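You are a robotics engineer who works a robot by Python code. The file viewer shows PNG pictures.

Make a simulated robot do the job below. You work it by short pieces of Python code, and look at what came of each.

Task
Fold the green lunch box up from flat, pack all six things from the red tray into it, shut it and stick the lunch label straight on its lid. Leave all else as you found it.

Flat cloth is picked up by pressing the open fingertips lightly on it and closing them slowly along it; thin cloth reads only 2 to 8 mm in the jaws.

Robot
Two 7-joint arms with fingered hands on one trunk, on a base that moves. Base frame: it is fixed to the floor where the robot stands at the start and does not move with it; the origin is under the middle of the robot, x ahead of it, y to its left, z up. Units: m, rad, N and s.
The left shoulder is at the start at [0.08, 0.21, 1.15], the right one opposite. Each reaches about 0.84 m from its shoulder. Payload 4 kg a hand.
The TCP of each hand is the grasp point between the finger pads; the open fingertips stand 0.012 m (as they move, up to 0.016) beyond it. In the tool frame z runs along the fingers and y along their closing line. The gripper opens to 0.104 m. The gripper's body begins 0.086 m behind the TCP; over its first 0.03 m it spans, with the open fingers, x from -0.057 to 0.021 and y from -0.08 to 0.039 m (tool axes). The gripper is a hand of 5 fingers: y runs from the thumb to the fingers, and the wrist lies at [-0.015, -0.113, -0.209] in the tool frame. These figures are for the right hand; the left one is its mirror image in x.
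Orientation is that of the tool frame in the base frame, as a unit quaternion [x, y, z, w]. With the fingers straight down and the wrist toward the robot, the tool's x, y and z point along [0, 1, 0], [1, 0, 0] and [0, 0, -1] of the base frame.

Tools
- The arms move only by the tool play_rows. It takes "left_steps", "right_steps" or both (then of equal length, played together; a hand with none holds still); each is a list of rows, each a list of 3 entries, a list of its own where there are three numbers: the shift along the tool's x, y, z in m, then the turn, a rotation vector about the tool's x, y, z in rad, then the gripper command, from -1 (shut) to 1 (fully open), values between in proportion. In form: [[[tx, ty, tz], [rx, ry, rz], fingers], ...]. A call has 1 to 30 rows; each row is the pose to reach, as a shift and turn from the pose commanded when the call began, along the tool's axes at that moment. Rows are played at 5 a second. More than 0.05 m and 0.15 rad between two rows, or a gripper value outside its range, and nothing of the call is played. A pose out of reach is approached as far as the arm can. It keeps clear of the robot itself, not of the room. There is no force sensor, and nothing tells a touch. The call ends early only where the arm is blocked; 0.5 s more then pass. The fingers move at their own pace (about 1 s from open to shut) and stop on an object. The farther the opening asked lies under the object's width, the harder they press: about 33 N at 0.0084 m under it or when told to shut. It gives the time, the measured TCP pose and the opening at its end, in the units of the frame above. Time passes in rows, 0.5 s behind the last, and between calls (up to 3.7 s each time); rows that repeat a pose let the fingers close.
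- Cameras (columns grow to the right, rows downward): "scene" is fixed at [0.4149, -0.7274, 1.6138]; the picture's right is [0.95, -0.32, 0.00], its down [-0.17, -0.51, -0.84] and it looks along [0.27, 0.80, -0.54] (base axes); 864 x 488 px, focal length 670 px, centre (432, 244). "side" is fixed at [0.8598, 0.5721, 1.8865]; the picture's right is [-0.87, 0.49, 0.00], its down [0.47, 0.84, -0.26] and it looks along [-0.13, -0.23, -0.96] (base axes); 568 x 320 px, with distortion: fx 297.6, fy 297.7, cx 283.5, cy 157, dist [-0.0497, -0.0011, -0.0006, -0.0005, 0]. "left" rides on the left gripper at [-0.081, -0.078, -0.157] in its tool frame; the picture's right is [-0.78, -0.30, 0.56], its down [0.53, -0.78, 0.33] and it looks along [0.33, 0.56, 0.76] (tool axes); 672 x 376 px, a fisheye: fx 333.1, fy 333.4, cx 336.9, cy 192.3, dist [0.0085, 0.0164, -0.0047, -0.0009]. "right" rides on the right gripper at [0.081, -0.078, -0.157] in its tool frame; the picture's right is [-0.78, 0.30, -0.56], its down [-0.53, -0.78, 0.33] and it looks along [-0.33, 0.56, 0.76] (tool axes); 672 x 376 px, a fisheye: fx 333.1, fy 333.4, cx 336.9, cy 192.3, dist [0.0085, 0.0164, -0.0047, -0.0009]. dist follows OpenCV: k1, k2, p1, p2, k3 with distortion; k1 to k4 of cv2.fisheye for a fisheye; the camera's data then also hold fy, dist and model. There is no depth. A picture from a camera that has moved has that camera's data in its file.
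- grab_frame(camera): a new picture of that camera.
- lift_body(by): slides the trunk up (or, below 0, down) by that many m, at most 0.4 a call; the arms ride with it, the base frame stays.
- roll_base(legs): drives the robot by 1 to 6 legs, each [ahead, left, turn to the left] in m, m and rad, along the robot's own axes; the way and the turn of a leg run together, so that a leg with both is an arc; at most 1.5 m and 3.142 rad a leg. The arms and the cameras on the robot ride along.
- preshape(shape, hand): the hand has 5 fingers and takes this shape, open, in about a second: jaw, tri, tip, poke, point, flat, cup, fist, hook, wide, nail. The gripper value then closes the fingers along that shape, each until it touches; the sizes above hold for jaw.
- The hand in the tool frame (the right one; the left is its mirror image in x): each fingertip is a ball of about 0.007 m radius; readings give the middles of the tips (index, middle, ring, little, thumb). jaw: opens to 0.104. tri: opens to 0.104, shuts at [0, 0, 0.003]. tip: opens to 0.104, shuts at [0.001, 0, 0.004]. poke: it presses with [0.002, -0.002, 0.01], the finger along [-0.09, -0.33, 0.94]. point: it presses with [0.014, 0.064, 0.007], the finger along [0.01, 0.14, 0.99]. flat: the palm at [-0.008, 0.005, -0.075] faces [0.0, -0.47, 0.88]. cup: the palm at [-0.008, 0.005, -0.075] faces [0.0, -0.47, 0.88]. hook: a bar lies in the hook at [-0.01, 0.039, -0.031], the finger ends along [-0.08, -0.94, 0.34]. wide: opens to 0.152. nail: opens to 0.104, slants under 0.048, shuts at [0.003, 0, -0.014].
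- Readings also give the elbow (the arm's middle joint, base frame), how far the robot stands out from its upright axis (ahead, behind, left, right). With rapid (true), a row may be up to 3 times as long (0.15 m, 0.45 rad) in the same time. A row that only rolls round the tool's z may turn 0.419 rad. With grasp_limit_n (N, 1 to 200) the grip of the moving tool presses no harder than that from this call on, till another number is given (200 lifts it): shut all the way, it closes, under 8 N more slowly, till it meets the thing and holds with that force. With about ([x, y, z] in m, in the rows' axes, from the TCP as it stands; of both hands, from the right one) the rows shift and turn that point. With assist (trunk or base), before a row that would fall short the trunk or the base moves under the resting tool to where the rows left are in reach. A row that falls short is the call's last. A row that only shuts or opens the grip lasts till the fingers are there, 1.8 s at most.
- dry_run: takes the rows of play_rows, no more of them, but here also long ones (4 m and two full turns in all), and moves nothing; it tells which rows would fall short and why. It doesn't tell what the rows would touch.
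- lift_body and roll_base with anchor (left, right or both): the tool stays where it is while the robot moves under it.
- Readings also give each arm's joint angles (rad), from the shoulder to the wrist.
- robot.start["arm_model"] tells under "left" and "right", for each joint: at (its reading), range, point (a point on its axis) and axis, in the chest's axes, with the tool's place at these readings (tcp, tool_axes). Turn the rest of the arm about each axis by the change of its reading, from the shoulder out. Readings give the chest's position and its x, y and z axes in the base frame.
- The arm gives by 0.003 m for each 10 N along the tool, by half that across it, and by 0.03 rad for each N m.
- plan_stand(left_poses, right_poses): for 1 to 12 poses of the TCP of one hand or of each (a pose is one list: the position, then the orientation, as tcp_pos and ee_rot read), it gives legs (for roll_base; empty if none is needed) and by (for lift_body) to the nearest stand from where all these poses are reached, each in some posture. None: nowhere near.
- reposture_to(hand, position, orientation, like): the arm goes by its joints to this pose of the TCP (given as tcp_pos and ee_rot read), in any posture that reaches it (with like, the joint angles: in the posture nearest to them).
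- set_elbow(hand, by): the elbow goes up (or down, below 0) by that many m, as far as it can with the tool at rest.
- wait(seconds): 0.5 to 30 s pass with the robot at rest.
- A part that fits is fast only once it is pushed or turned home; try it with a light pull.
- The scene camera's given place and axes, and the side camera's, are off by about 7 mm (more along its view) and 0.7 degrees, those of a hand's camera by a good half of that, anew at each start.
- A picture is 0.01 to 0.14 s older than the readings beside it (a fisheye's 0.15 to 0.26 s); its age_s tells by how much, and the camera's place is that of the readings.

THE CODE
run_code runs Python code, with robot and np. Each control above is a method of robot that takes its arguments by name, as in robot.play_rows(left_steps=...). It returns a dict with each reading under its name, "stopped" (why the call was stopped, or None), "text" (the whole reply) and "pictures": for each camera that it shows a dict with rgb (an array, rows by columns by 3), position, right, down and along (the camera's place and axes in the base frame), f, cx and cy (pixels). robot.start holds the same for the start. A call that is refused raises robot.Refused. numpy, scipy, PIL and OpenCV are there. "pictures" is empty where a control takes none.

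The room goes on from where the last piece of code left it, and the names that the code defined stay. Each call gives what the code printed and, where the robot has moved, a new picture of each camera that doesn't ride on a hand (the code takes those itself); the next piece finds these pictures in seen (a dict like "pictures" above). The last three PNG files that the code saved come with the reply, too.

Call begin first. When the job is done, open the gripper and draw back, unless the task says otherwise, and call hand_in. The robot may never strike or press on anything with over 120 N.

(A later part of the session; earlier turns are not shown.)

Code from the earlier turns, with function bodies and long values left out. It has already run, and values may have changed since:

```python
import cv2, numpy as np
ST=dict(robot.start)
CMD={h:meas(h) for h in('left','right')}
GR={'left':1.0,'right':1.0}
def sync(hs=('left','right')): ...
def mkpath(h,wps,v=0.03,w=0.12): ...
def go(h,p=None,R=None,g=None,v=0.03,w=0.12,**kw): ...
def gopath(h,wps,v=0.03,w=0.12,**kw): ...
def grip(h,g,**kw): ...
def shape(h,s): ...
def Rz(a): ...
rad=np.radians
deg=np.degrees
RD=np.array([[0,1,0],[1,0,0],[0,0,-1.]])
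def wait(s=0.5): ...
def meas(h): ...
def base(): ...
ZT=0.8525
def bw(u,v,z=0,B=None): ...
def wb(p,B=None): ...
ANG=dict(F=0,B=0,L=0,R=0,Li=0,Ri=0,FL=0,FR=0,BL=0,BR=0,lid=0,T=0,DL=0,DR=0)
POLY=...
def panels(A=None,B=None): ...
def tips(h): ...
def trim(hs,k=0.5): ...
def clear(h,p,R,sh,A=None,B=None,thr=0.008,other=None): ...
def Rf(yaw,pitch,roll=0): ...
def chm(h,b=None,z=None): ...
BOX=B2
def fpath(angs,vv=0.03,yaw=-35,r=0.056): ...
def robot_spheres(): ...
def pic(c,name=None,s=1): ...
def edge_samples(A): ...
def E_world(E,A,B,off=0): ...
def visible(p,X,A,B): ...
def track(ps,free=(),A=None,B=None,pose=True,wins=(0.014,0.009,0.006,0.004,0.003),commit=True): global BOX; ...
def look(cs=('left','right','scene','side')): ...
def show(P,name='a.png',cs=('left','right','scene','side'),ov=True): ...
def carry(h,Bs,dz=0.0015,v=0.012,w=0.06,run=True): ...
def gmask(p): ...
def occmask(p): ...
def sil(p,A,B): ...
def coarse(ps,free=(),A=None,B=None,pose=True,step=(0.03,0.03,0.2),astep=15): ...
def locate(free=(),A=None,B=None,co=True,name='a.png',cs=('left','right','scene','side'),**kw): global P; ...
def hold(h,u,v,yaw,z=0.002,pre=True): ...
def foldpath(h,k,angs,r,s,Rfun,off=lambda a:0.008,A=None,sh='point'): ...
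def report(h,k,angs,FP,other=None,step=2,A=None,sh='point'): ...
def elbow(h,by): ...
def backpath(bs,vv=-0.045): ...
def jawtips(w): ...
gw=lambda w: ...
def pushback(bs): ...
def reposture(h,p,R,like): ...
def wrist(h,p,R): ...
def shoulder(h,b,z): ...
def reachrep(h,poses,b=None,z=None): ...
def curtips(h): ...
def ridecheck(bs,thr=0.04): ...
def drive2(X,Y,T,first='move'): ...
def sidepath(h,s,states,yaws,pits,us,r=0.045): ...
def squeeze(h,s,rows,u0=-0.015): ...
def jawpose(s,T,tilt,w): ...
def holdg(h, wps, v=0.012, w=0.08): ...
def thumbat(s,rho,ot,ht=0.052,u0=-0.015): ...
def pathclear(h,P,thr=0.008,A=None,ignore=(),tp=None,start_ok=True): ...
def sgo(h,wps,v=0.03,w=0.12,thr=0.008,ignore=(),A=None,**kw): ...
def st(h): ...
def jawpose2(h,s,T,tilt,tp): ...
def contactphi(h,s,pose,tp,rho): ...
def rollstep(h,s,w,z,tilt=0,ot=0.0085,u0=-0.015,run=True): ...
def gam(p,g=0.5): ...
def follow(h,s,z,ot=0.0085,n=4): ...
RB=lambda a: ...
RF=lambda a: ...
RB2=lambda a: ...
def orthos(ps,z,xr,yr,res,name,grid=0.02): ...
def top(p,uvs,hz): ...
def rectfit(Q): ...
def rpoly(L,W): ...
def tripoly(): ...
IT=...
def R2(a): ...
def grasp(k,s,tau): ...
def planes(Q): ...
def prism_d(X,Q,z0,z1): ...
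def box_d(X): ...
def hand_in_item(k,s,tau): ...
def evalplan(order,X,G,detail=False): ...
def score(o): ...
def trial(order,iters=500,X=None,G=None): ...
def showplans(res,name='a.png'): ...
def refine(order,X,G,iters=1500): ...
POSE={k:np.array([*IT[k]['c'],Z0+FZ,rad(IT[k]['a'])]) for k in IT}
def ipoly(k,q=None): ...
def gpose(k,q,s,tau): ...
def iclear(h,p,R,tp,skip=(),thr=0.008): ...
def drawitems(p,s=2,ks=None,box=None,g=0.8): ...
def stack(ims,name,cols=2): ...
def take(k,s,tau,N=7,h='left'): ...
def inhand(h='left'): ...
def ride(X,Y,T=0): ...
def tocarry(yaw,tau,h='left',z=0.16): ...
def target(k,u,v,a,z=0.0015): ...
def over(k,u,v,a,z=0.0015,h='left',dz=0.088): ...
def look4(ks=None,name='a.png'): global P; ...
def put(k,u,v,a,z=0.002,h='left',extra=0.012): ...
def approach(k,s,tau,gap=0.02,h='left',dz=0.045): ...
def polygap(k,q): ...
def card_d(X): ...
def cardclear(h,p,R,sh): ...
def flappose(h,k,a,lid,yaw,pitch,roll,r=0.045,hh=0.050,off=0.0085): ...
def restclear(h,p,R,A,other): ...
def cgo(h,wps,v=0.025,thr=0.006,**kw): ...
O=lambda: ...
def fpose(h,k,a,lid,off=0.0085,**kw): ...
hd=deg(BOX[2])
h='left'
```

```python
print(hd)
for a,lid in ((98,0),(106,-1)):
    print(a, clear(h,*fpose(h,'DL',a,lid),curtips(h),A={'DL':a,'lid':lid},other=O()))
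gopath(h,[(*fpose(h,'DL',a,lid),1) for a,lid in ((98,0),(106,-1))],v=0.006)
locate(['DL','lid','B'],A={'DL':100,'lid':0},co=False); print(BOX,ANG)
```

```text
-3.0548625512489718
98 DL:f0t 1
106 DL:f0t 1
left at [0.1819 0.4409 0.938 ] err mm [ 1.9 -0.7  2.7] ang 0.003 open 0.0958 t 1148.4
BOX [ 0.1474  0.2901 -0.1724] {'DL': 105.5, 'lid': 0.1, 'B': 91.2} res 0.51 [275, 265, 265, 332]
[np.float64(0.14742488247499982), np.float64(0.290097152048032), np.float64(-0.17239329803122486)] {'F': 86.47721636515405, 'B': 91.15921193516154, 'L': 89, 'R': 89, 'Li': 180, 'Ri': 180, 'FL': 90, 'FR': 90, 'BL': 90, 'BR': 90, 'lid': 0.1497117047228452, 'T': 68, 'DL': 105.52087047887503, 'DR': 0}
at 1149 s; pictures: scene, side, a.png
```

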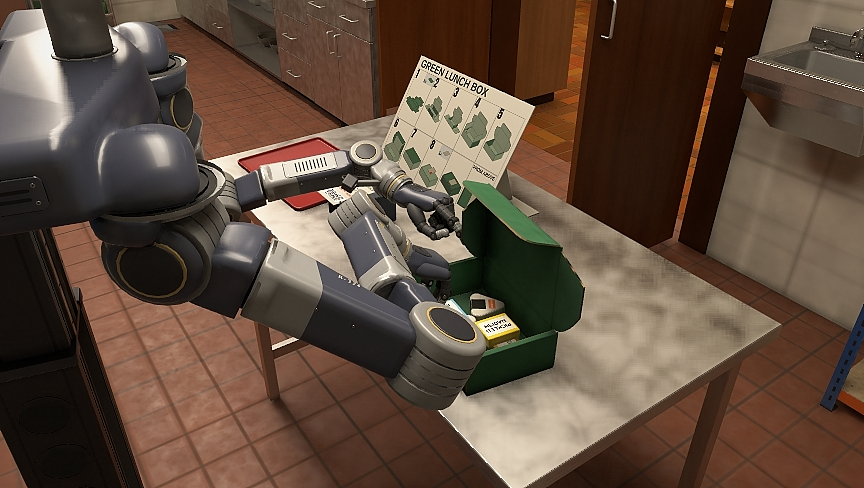

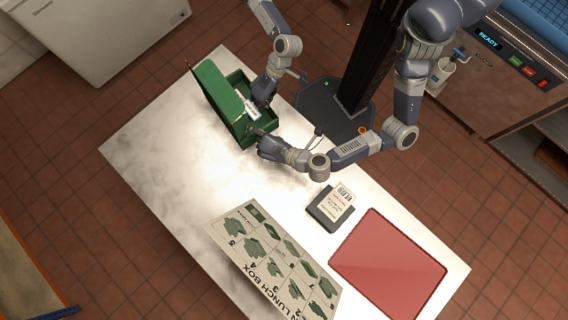

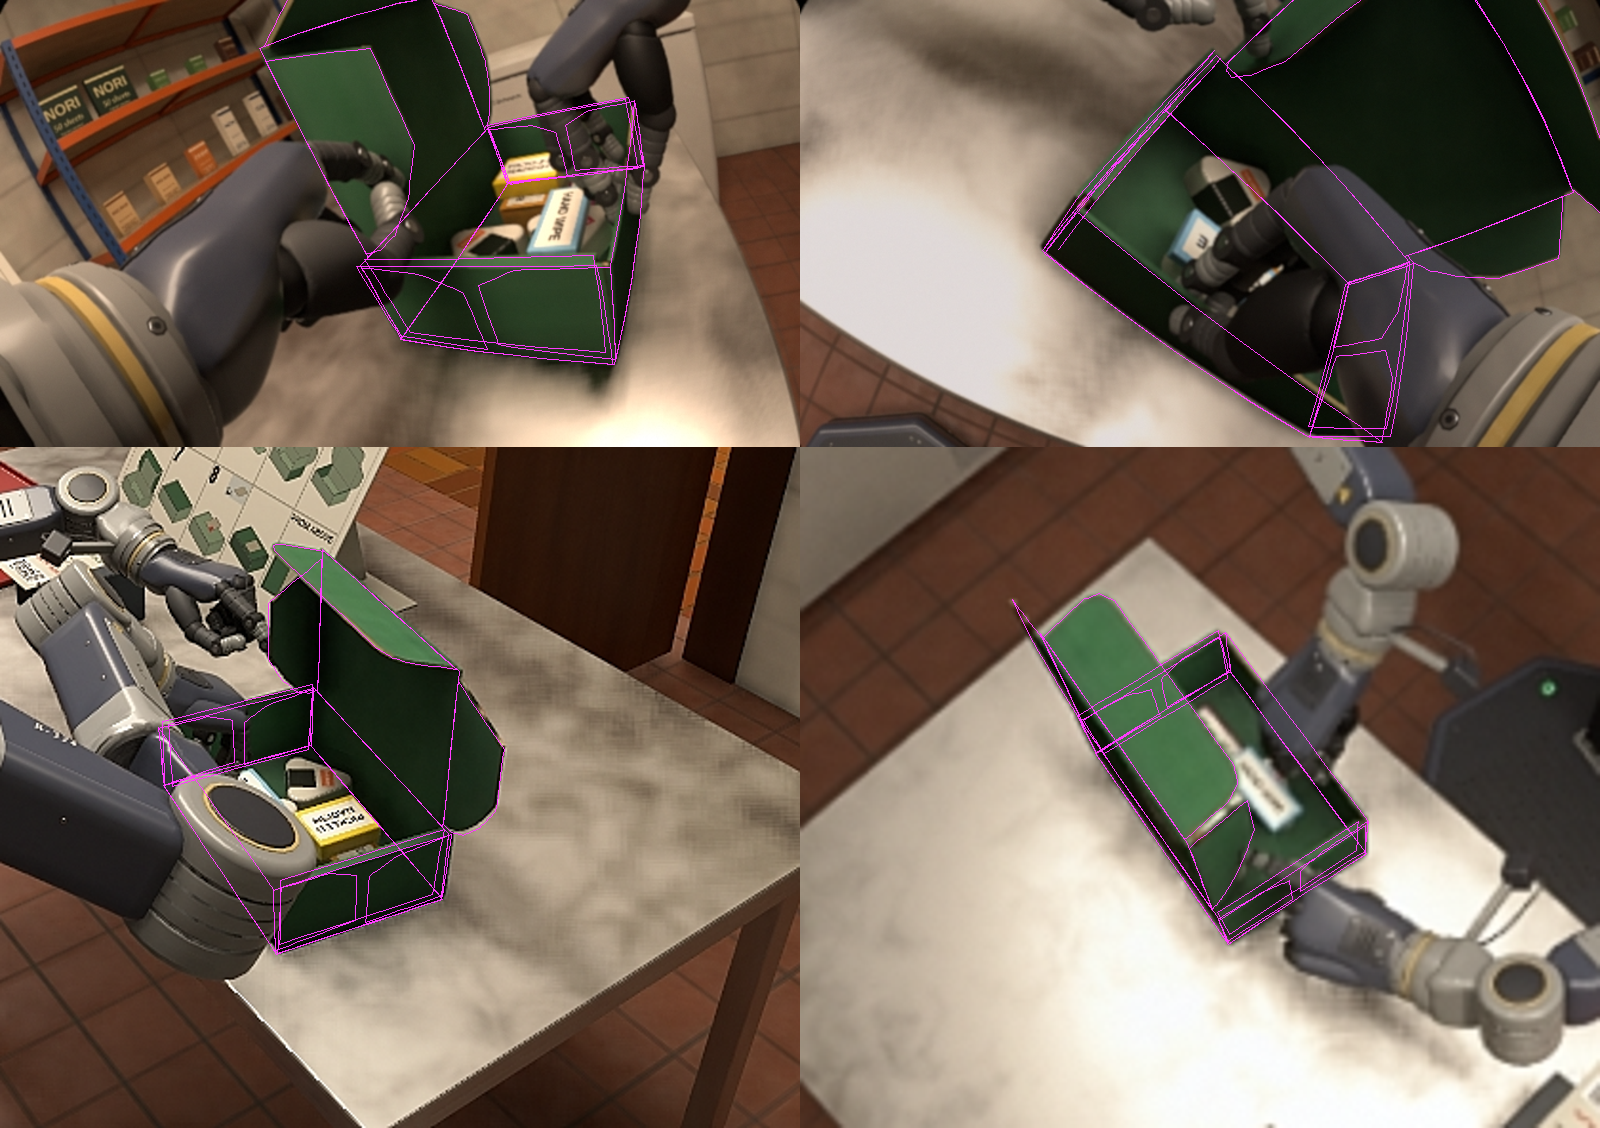

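```python
for a,lid in ((116,-2),(126,-4)):
    print(a, clear(h,*fpose(h,'DL',a,lid),curtips(h),A={'DL':a,'lid':lid,'B':90},other=O()))
gopath(h,[(*fpose(h,'DL',a,lid),1) for a,lid in ((116,-2),(126,-4))],v=0.006)
locate(['DL','lid','B'],A={'DL':124,'lid':-3},co=False); print(BOX,ANG)
```

```text
116 DL:f0t 3
126 DL:f0t 3
left at [0.1939 0.4247 0.9386] err mm [1.2 0.  0.9] ang 0.004 open 0.0 t 1150.2
BOX [ 0.1444  0.2846 -0.2209] {'DL': 118.6, 'lid': -1.7, 'B': 89.2} res 0.49 [278, 263, 268, 315]
[np.float64(0.14440710086122205), np.float64(0.2845822283868906), np.float64(-0.22093407688461303)] {'F': 86.47721636515405, 'B': 89.19103606816019, 'L': 89, 'R': 89, 'Li': 180, 'Ri': 180, 'FL': 90, 'FR': 90, 'BL': 90, 'BR': 90, 'lid': -1.6535086241331935, 'T': 68, 'DL': 118.6117791570999, 'DR': 0}
at 1151 s; pictures: scene, side, a.png
```

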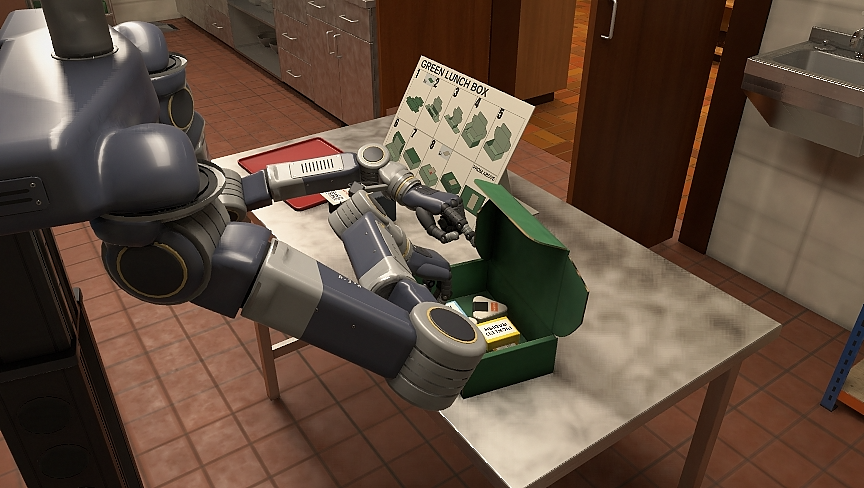

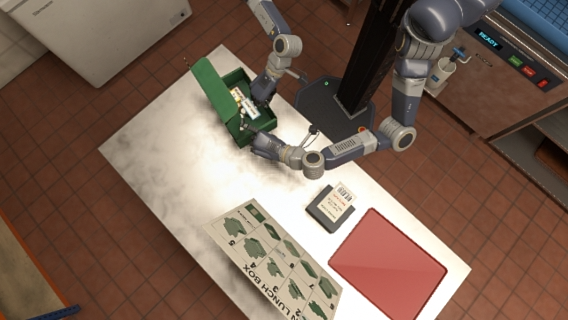

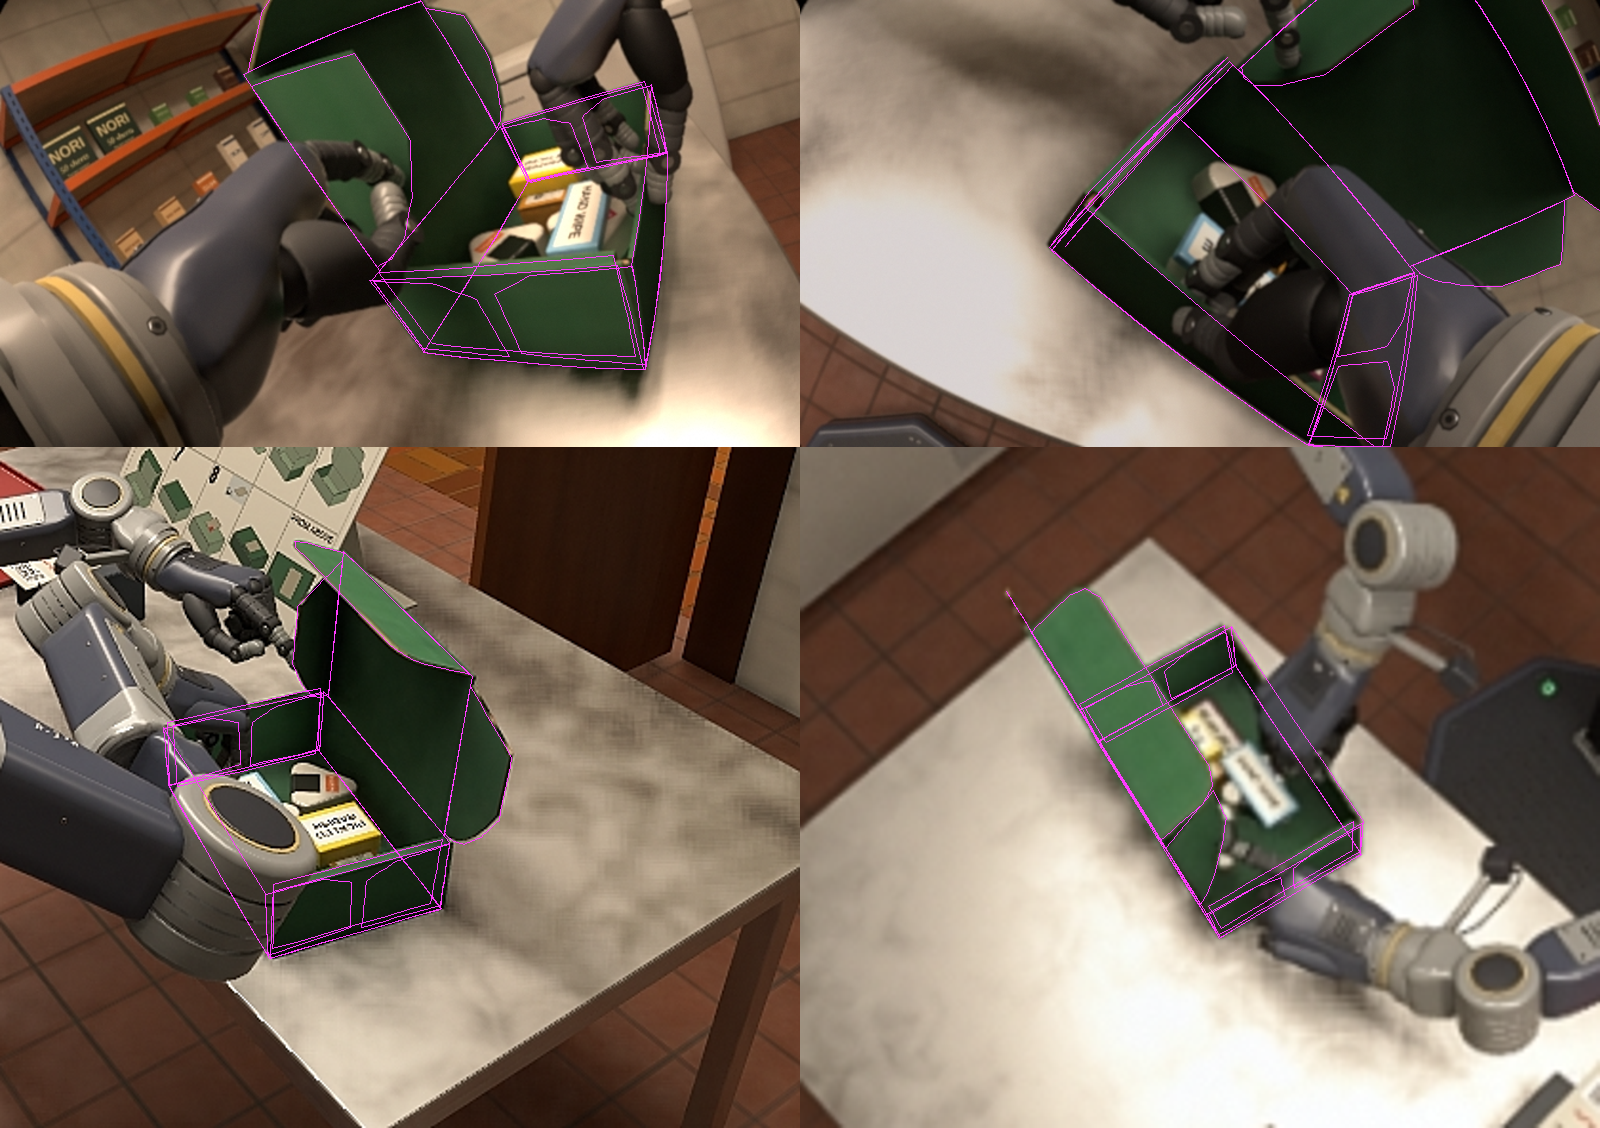

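```python
gopath(h,[(*fpose(h,'DL',a,lid),1) for a,lid in ((127,-3),)],v=0.004)
locate(['DL','lid','B'],A={'DL':124,'lid':-3},co=False,name=None); print(BOX,ANG['DL'])
for a,lid in ((110,0),(92,1),(74,1)):
    print(a, clear(h,*fpose(h,'DL',a,lid),curtips(h),A={'DL':max(a,90),'lid':lid,'B':88},other=O()))
gopath(h,[(*fpose(h,'DL',a,lid),1) for a,lid in ((110,0),(92,1),(74,1))],v=0.008)
locate(['DL','lid','B'],A={'DL':90,'lid':0},co=False); print(BOX,ANG)
```

```text
left at [0.1981 0.4131 0.9387] err mm [ 1.  -1.8  0.3] ang 0.006 open 0.0961 t 1151.7
BOX [ 0.1441  0.283  -0.2239] {'DL': 126.0, 'lid': -2.1, 'B': 89.0} res 0.6 [283, 271, 270, 283]
[np.float64(0.14413904838282954), np.float64(0.28298934429579153), np.float64(-0.22388958581272253)] 125.98279582989377
110 DL:f0t 3
92 DL:f0t 2
74 
left at [0.1912 0.4507 0.9414] err mm [ 1.4 -1.6  1.8] ang 0.008 open 0.0961 t 1154.5
BOX [ 0.1439  0.2849 -0.2185] {'DL': 90.8, 'lid': 0.1, 'B': 89.2} res 0.47 [298, 268, 270, 332]
[np.float64(0.14393753711780827), np.float64(0.28490754472175767), np.float64(-0.2185025339763401)] {'F': 86.47721636515405, 'B': 89.20084797240804, 'L': 89, 'R': 89, 'Li': 180, 'Ri': 180, 'FL': 90, 'FR': 90, 'BL': 90, 'BR': 90, 'lid': 0.09725945662884888, 'T': 68, 'DL': 90.78450353083718, 'DR': 0}
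at 1155 s; pictures: scene, side, a.png
```

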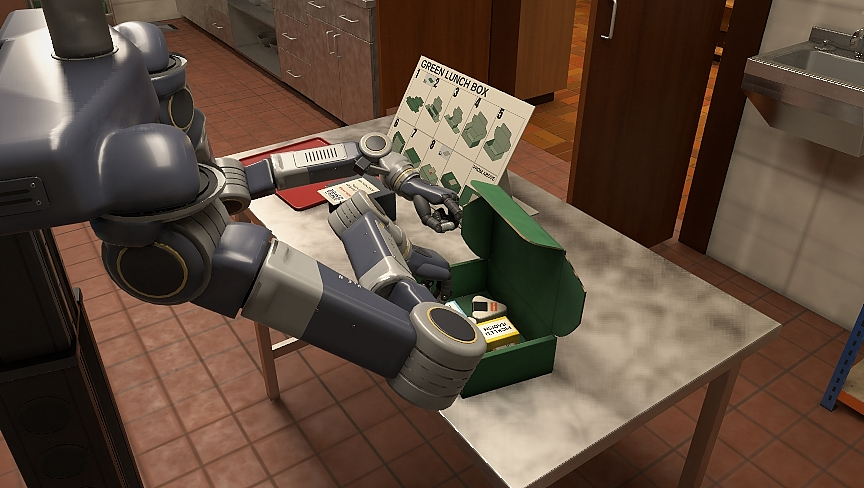

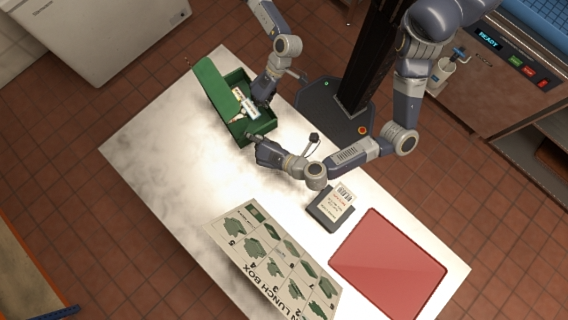

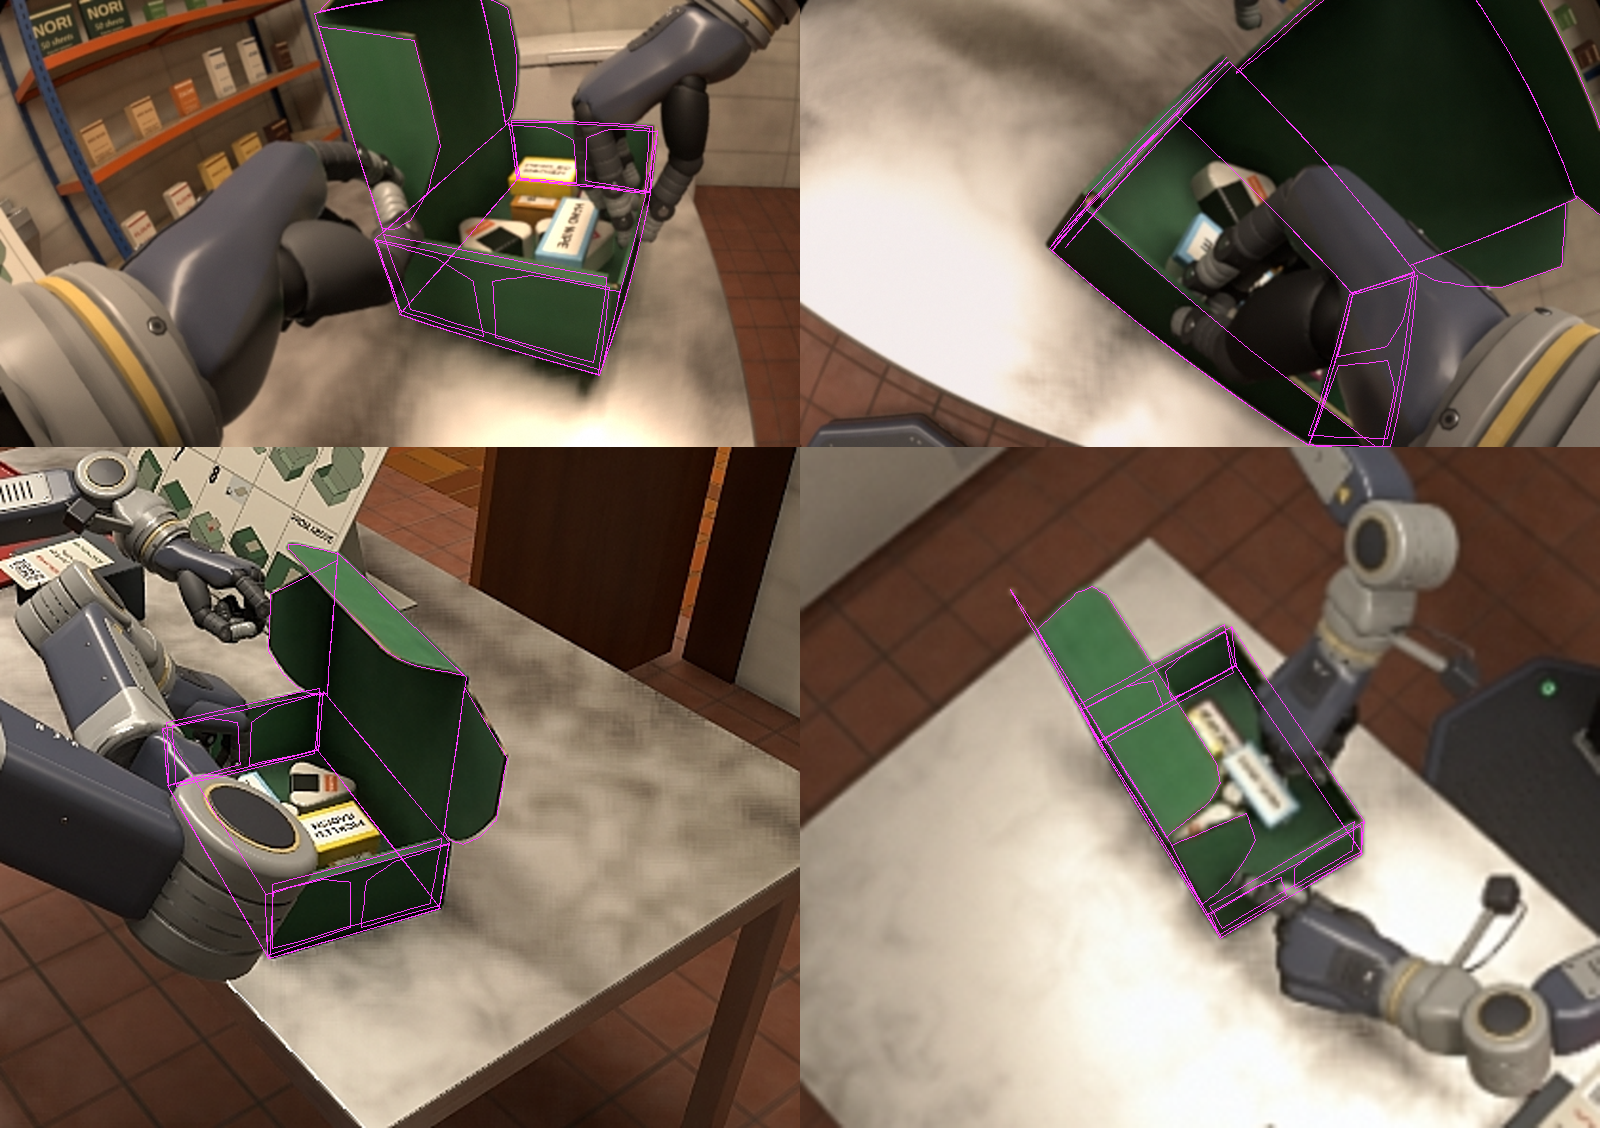

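```python
print(POSE); print(IT)
B0=[0.1527,0.299,-0.0505]
pR,RR=CMD['right'][:2]
print(Rz(-B0[2])@(pR-np.r_[B0[:2],ZT]), np.round(Rz(-B0[2])@RR,3))
print(tips('right'))
```

```text
{'tea': array([ 0.169 ,  0.2457,  0.8545, -0.0432]), 'jelly': array([ 0.125 ,  0.2447,  0.8545, -0.0634]), 'wipe': array([ 0.1281,  0.3206,  0.884 , -0.0445]), 'radish': array([ 0.1621,  0.2479,  0.8875, -0.0429]), 'salmon': array([ 0.1909,  0.341 ,  0.8545, -1.536 ]), 'plum': array([ 0.1214,  0.3261,  0.8545, -1.4859])}
{'tea': {'P': array([[ 0.0217,  0.0415],
       [-0.0217,  0.0415],
       [-0.0217, -0.0415],
       [ 0.0217, -0.0415]]), 'H': 0.0335, 'w': 0.0434, 'c': (0.2142, 0.9272), 'a': -73.1, 'hz': 0.028}, 'jelly': {'P': array([[ 0.0128,  0.0383],
       [-0.0128,  0.0383],
       [-0.0128, -0.0383],
       [ 0.0128, -0.0383]]), 'H': 0.018000000000000002, 'w': 0.0256, 'c': (0.1134, 1.0493), 'a': -84, 'hz': 0.0145}, 'wipe': {'P': array([[ 0.017 ,  0.0418],
       [-0.017 ,  0.0418],
       [-0.017 , -0.0418],
       [ 0.017 , -0.0418]]), 'H': 0.012, 'w': 0.034, 'c': (0.0951, 0.96), 'a': 11.7, 'hz': 0.0105}, 'radish': {'P': array([[ 0.029 ,  0.0245],
       [-0.029 ,  0.0245],
       [-0.029 , -0.0245],
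       [ 0.029 , -0.0245]]), 'H': 0.021000000000000005, 'w': 0.057, 'c': (0.25, 1.1255), 'a': 47.3, 'hz': 0.0155}, 'salmon': {'P': array([[-0.0245,  0.0108],
       [-0.0291,  0.0063],
       [-0.0307,  0.    ],
       [-0.0291, -0.0062],
       [-0.0245, -0.0108],
       [ 0.0119, -0.0319],
       [ 0.0182, -0.0335],
       [ 0.0245, -0.0319],
       [ 0.029 , -0.0273],
       [ 0.0307, -0.021 ],
       [ 0.0307,  0.021 ],
       [ 0.029 ,  0.0273],
       [ 0.0245,  0.0319],
       [ 0.0182,  0.0335],
       [ 0.012 ,  0.0319]]), 'H': 0.028500000000000004, 'w': 0.0615, 'c': (np.float64(0.23129701897889232), np.float64(1.0272195314983643)), 'a': -19.5, 'hz': 0.018}, 'plum': {'P': array([[-0.0245,  0.0108],
       [-0.0291,  0.0063],
       [-0.0307,  0.    ],
       [-0.0291, -0.0062],
       [-0.0245, -0.0108],
       [ 0.0119, -0.0319],
       [ 0.0182, -0.0335],
       [ 0.0245, -0.0319],
       [ 0.029 , -0.0273],
       [ 0.0307, -0.021 ],
       [ 0.0307,  0.021 ],
       [ 0.029 ,  0.0273],
       [ 0.0245,  0.0319],
       [ 0.0182,  0.0335],
       [ 0.012 ,  0.0319]]), 'H': 0.028500000000000004, 'w': 0.0615, 'c': (np.float64(0.10449162895141757), np.float64(1.1286991764987786)), 'a': -38.9, 'hz': 0.018}}
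[-0.0811  0.048   0.0612] [[-0.011  1.     0.005]
 [ 1.     0.011  0.004]
 [ 0.004  0.005 -1.   ]]
[[0.0799 0.3572 0.909 ]
 [0.0761 0.3398 0.9096]
 [0.0753 0.3241 0.9161]
 [0.074  0.3067 0.9254]
 [0.0674 0.352  0.9124]]
at 1155 s; pictures: none, as the robot has not moved
```

```python
h='left'
p,R=CMD[h][:2]
cgo(h,[(p+np.array([-0.03,0.04,0.03]),R,1),(np.array([0.08,0.56,1.06]),Rf(-55,45,0),1)])
print(ST['left_elbow'] if 'left_elbow' in ST else [k for k in ST])
h='right'
grip(h,gw(0.016)); wait(0.5)
locate(['DL','lid','B'],co=False,name=None)
p,R=CMD[h][:2]
print(pathclear(h,mkpath(h,[(p+[0,0,0.035],R,GR[h]),(p+[-0.06,0,0.06],R,GR[h])],0.012,0.08),0.008))
```

```text
card 0.135
every row is in reach
left fingertips at the last pose, as now bent (base frame): [[0.668, 0.296, 1.079], [0.618, 0.366, 1.113], [0.624, 0.38, 1.118], [0.631, 0.39, 1.122], [0.635, 0.316, 1.095]]
left at [0.0803 0.5576 1.0614] err mm [ 0.3 -2.4  1.4] ang 0.004 open 0.0961 t 1157.9
[0.2714, 0.5289, 1.0473]
right at [0.0735 0.3497 0.9141] err mm [-0.6 -1.3  0.4] ang 0.007 open 0.0153 t 1159.3
BOX [ 0.1434  0.2845 -0.2169] {'DL': 90.8, 'lid': 0.6, 'B': 88.9} res 0.51 [244, 268, 272, 337]
{}
at 1160 s; pictures: scene, side
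```

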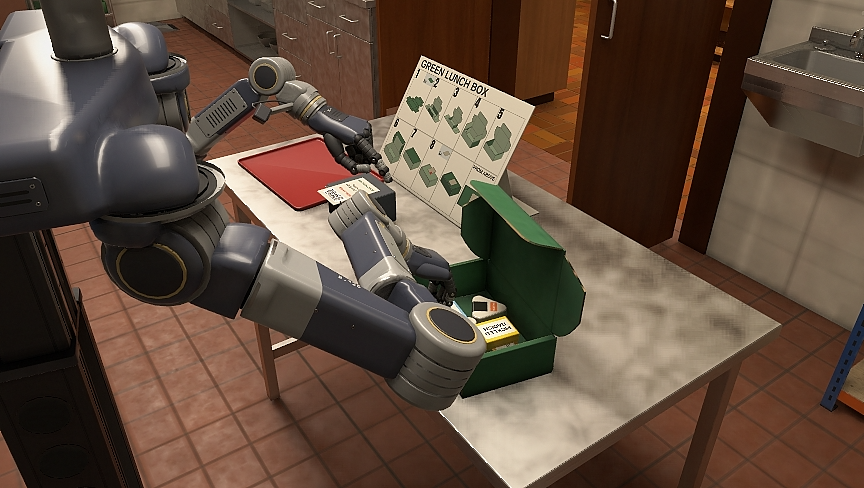

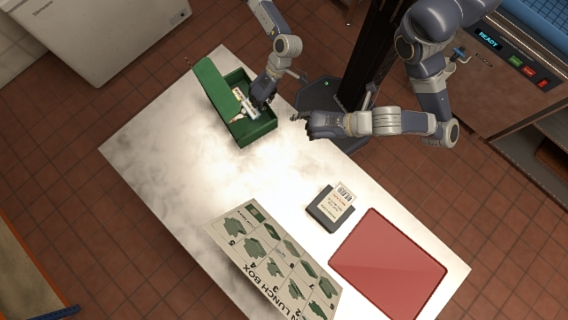

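```python
h='right'
p,R=CMD[h][:2]
wps=[(p+[0,0,0.035],R,GR[h]),(p+[-0.04,-0.01,0.06],R,GR[h]),(np.array([0.0,0.14,1.04]),Rf(15,50,0),GR[h])]
reachrep(h,wps)
cgo(h,wps)
hd=deg(BOX[2]); du=Rz(BOX[2])[:,0]; dv=Rz(BOX[2])[:,1]
tb=bw(-0.5305,-0.1003,0); print(tb,hd+8.9)
drive2(tb[0],tb[1],rad(hd+8.9),'turn')
shape('right','point'); shape('left','jaw'); sync()
locate(['DL','lid','B','DR'],co=False)
for h in CMD: print(h,meas(h)[0])
```

```text
right shoulder-wrist 0.23..0.34 wrist ahead 0.29..0.34 left -0.29..-0.02 z 1.16..1.22
card 0.285
every row is in reach
right fingertips at the last pose, as now bent (base frame): [[0.677, -0.068, 1.04], [0.685, -0.083, 1.04], [0.693, -0.096, 1.044], [0.701, -0.11, 1.056], [0.653, -0.089, 1.034]]
right at [-0.0002  0.139   1.0417] err mm [-0.2 -1.   1.7] ang 0.009 open 0.0156 t 1163.4
[-0.3962  0.3007  0.8525] -3.5294163698243697
ride: clear
base [-0.3956  0.2964 -0.0785] None
right point [[0.014, 0.0636, -0.0005], [-0.0106, -0.0083, -0.0569], [-0.0251, -0.0096, -0.0604], [-0.0398, -0.0107, -0.0604], [0.0186, 0.0316, -0.0255]] 0.0963
left jaw [[-0.0057, 0.0566, 0.003], [0.0107, 0.0558, 0.0041], [0.0291, 0.0506, 0.0021], [0.0435, 0.0467, -0.0148], [-0.0009, -0.0564, 0.003]] 0.0969
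BOX [ 0.1441  0.2852 -0.2165] {'DL': 90.9, 'lid': 1.0, 'B': 88.6, 'DR': 1.8} res 0.42 [344, 312, 156, 367]
left [0.0329 0.4873 1.0602]
right [0.0105 0.0611 1.0399]
at 1169 s; pictures: scene, side, a.png
```

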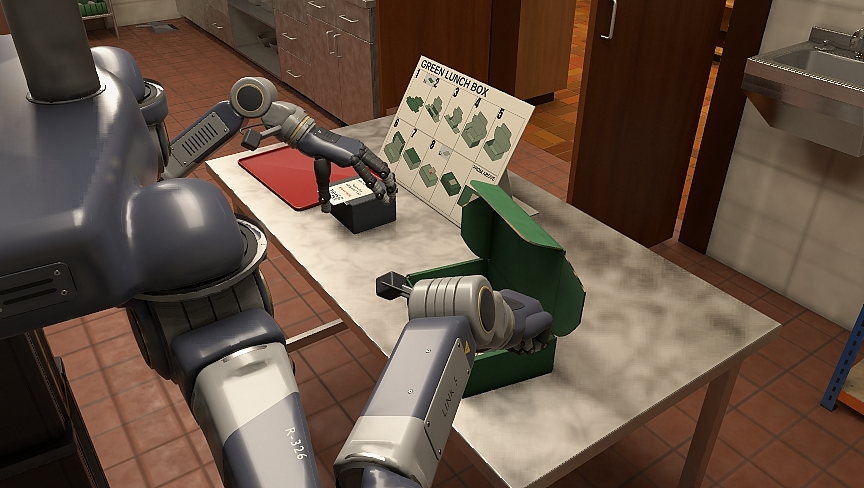

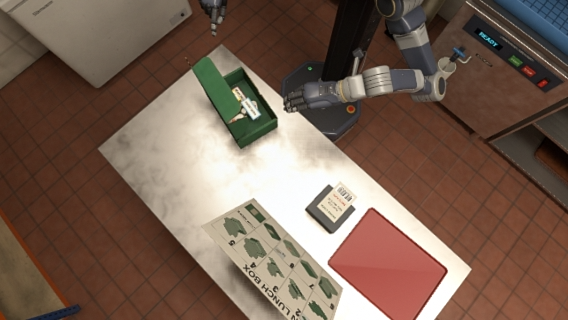

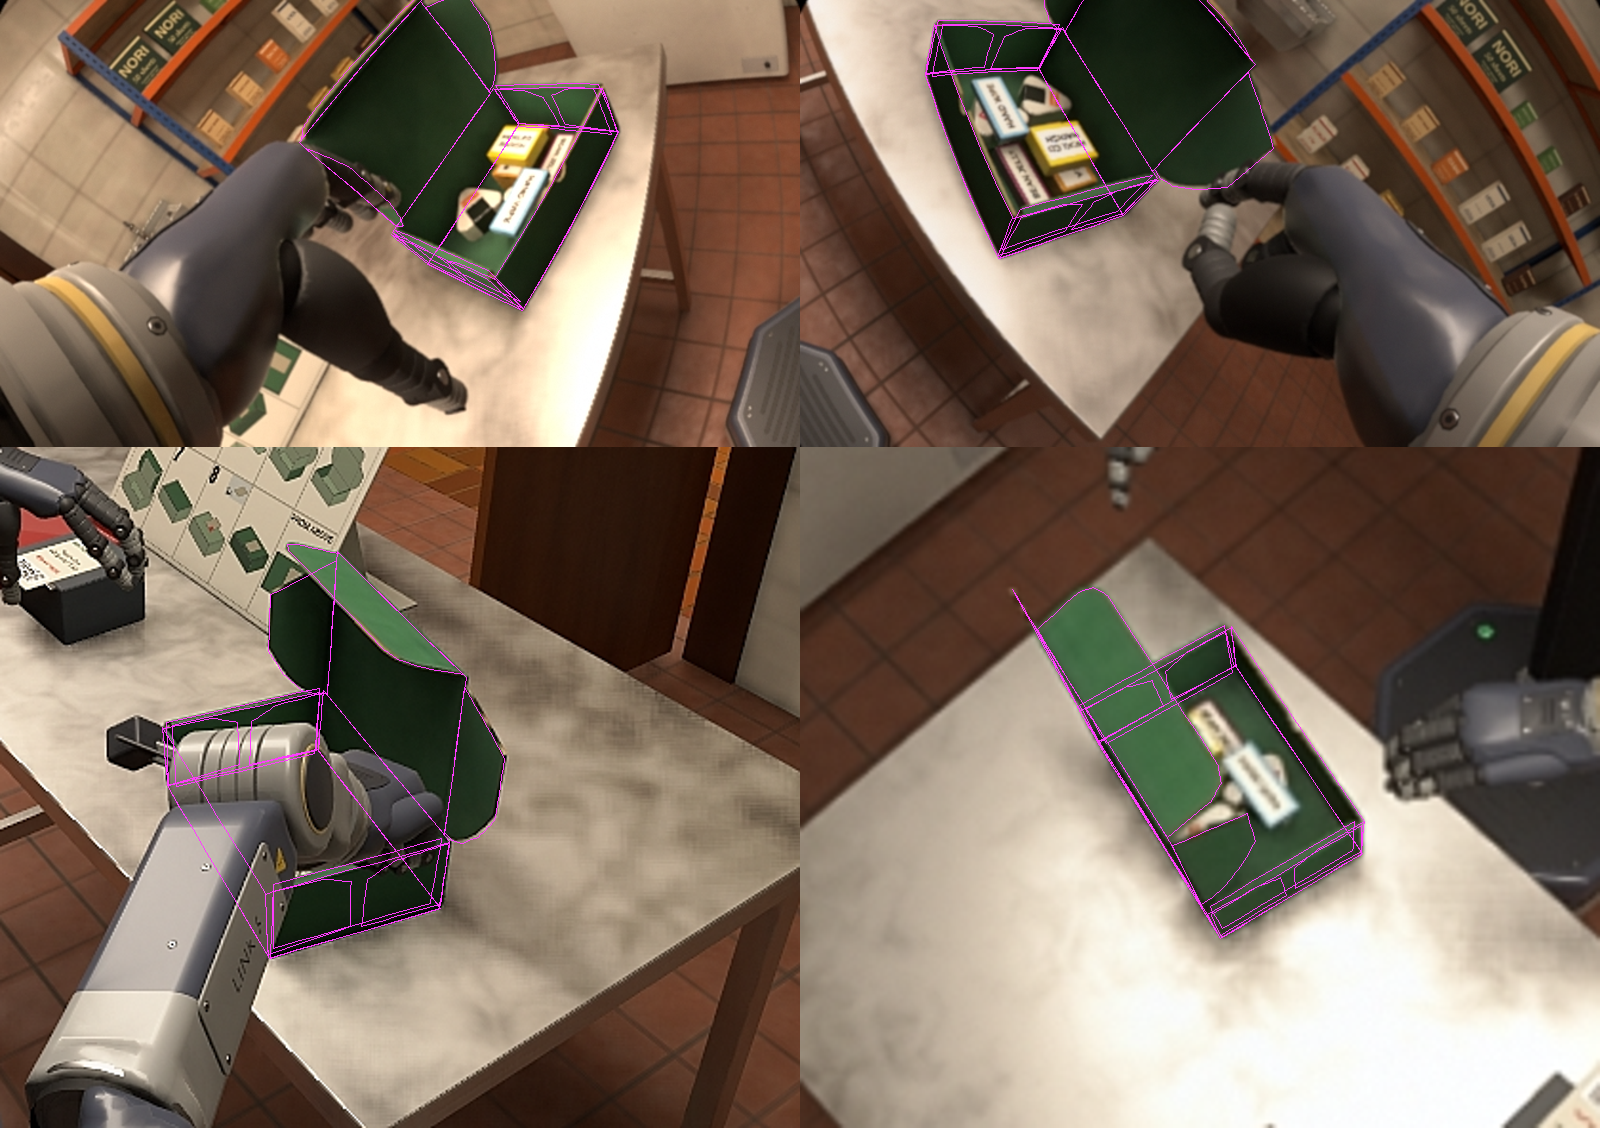

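```python
hd=deg(BOX[2]); du=Rz(BOX[2])[:,0]; dv=Rz(BOX[2])[:,1]
h='right'
p0,R0=fpose(h,'DR',0,1,off=0.018)
pre=p0-0.05*dv
wps=[(np.array([0.08,0.0,1.0]),Rf(hd+55,42,25),1),(pre,R0,1)]
seq=[fpose(h,'DR',a,l) for a,l in ((0,1),(30,13),(60,11),(90,2),(126,-3))]
reachrep(h,wps+seq)
cgo(h,wps)
print(ST['right_elbow'],ST.get('right_joints'))
h='left'
RLp=Rz(BOX[2])@RD
grip(h,gw(0.02))
wps=[(bw(-0.14,0.05,0.15),Rz(rad(hd-15))@RD,GR[h]),(bw(-0.0825,-0.048,0.10),RLp,GR[h])]
reachrep(h,wps+[(bw(-0.0825,-0.048,0.061),RLp)])
cgo(h,wps); trim(h)
locate(['DL','lid','B','DR','F'],co=False)
print(np.array([wb(t) for t in tips('left')]).round(4))
```

```text
right shoulder-wrist 0.37..0.55 wrist ahead 0.38..0.54 left -0.44..-0.31 z 1.04..1.15
card 0.495
every row is in reach
right fingertips at the last pose, as now bent (base frame): [[0.875, -0.1, 0.975], [0.867, -0.193, 0.985], [0.877, -0.203, 0.978], [0.886, -0.21, 0.973], [0.862, -0.136, 0.99]]
right at [0.1522 0.0235 0.9515] err mm [-0.1  1.   1. ] ang 0.006 open 0.0963 t 1172.4
[0.5616, -0.4028, 1.1155] None
left at [0.0339 0.49   1.0605] err mm [1.1 2.6 0.4] ang 0.002 open 0.019 t 1174.9
left shoulder-wrist 0.24..0.35 wrist ahead 0.31..0.34 left 0.03..0.16 z 1.12..1.21
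card 0.321
every row is in reach
left fingertips at the last pose, as now bent (base frame): [[0.704, 0.042, 0.949], [0.703, 0.059, 0.949], [0.703, 0.076, 0.953], [0.704, 0.091, 0.965], [0.669, 0.046, 0.95]]
left at [0.0552 0.259  0.952 ] err mm [ 1.9  3.  -0.5] ang 0.002 open 0.019 t 1177.7
BOX [ 0.1446  0.2844 -0.2133] {'DL': 90.6, 'lid': -0.5, 'B': 89.9, 'DR': 1.6, 'F': 86.6} res 0.43 [292, 322, 350, 321]
[[-0.0648 -0.0515  0.0956]
 [-0.066  -0.034   0.095 ]
 [-0.0656 -0.0172  0.0998]
 [-0.0618 -0.0019  0.1123]
 [-0.1004 -0.0437  0.0973]]
at 1180 s; pictures: scene, side, a.png
```

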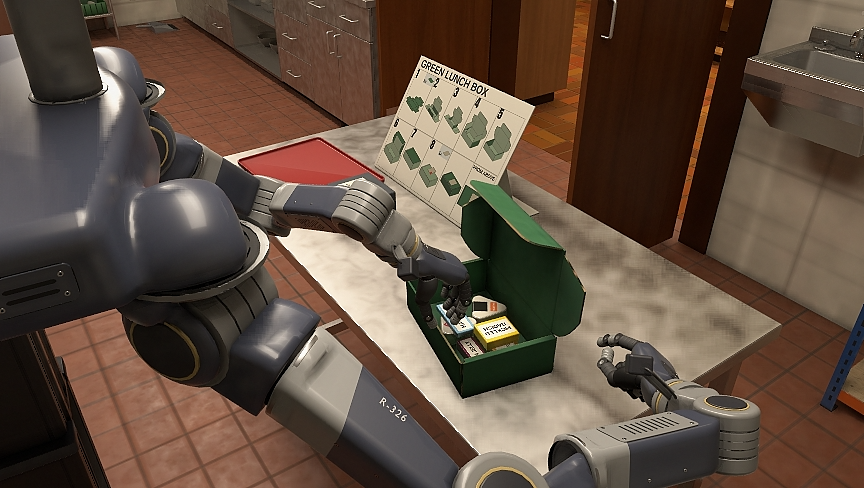

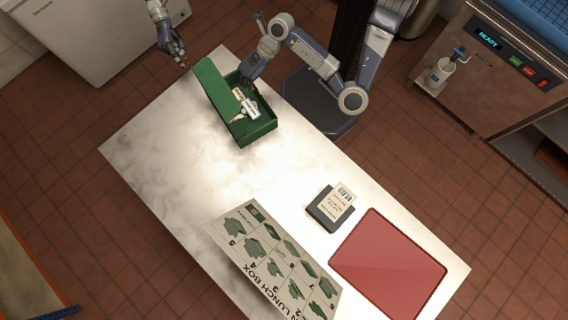

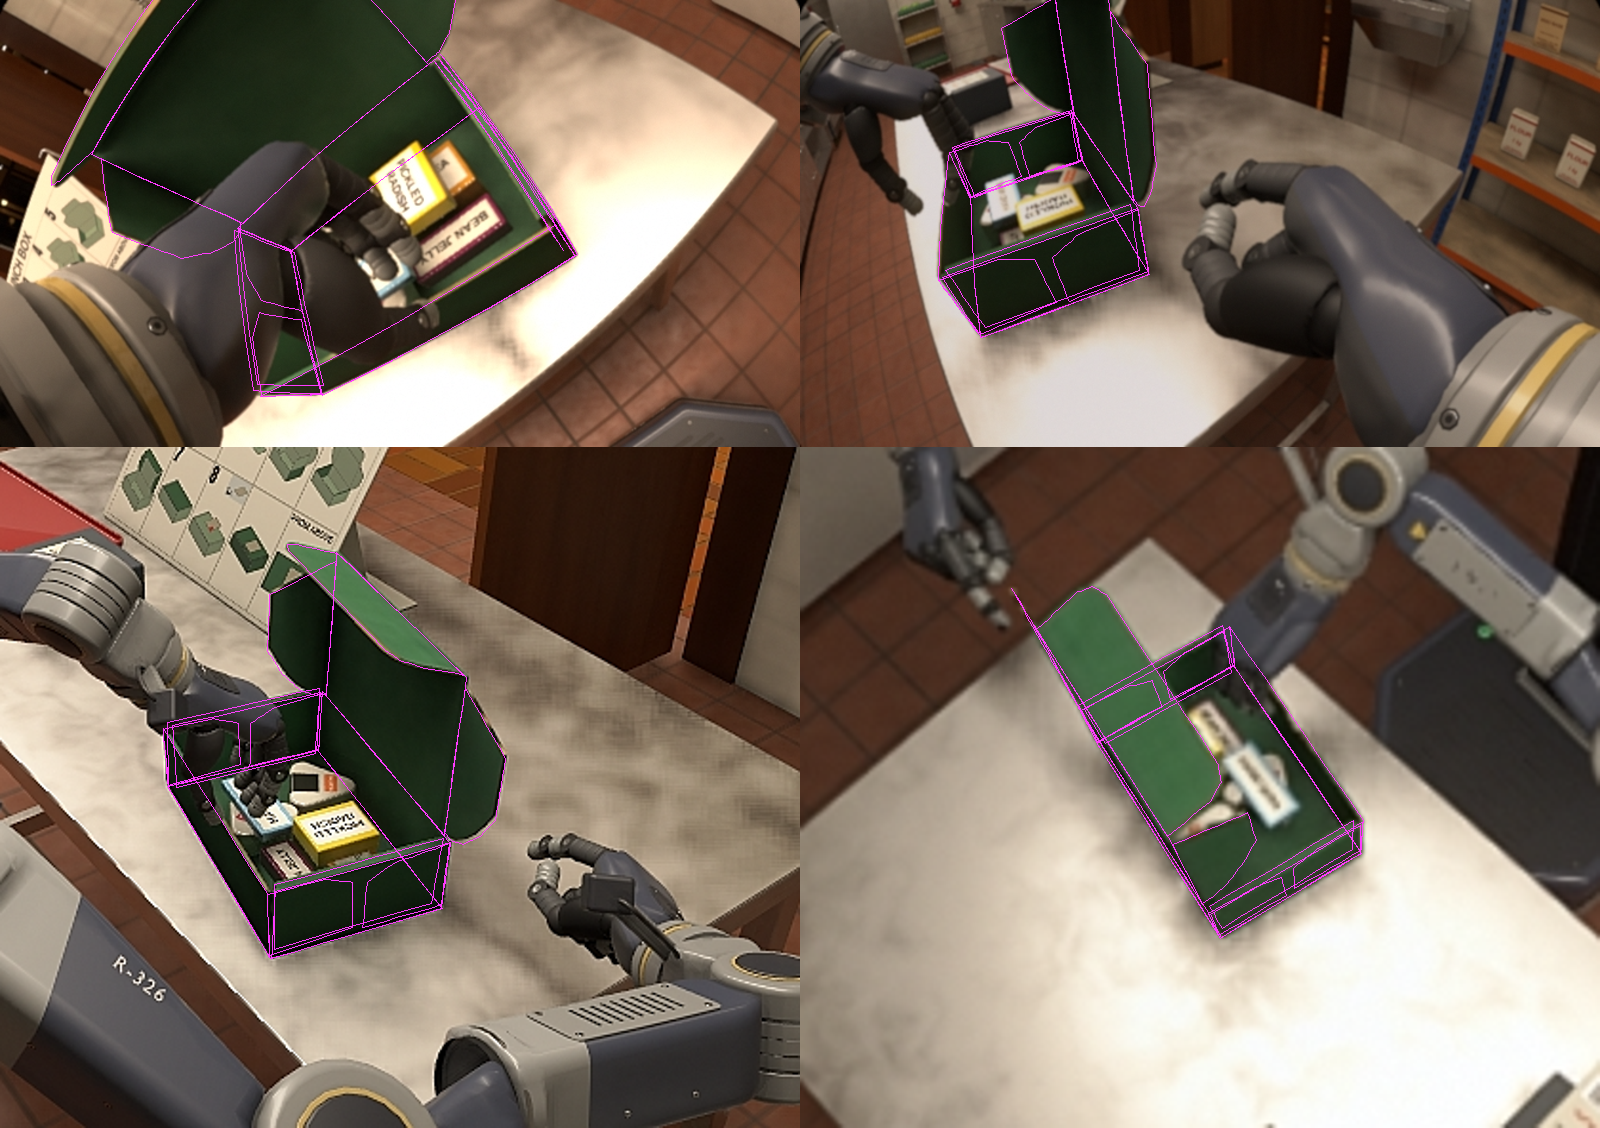

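```python
h='left'
p,R=CMD[h][:2]
go(h,p+[0,0,-0.039],R,v=0.012)
print(np.array([wb(t) for t in tips('left')]).round(4))
grip(h,-1,grasp_limit_n=25); wait(0.5)
locate(['DL','lid','B','DR','F'],co=False,name=None)
hd=deg(BOX[2]); du=Rz(BOX[2])[:,0]; dv=Rz(BOX[2])[:,1]
h='right'
p0,R0=fpose(h,'DR',1,0,off=0.016)
sgo(h,[(p0,R0,1)],v=0.012,thr=0.004); trim(h)
for a,l in ((0,1),(15,7),(30,13),(45,14),(60,11),(78,7)):
    print(a, clear(h,*fpose(h,'DR',a,l),curtips(h),A={'DR':a,'lid':l},other=('left',*CMD['left'][:2],curtips('left'))))
locate(['DL','lid','B','DR','F'],co=False)
```

```text
left at [0.0529 0.2553 0.9153] err mm [-0.4 -0.7  1.8] ang 0.004 open 0.019 t 1181.0
[[-0.0659 -0.0547  0.0588]
 [-0.0671 -0.0372  0.0582]
 [-0.0667 -0.0204  0.063 ]
 [-0.0629 -0.0051  0.0755]
 [-0.1015 -0.0469  0.0605]]
left at [0.0532 0.2553 0.9153] err mm [-0.1 -0.7  1.8] ang 0.004 open 0.0002 t 1182.1
BOX [ 0.1447  0.2839 -0.2102] {'DL': 91.8, 'lid': -1.9, 'B': 90.8, 'DR': 2.2, 'F': 87.0} res 0.42 [277, 311, 345, 321]
right at [0.1584 0.0725 0.9493] err mm [-0.2  1.3 -1.4] ang 0.005 open 0.0963 t 1185.1
0 DR:f0t -1
15 DR:f0t -1
30 DR:f0t 0
45 DR:f0t 0
60 DR:f0t 0
78 DR:f0t 1
BOX [ 0.1442  0.2841 -0.2079] {'DL': 92.1, 'lid': -1.5, 'B': 90.4, 'DR': 2.3, 'F': 87.0} res 0.45 [277, 309, 343, 335]
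at 1187 s; pictures: scene, side, a.png
```

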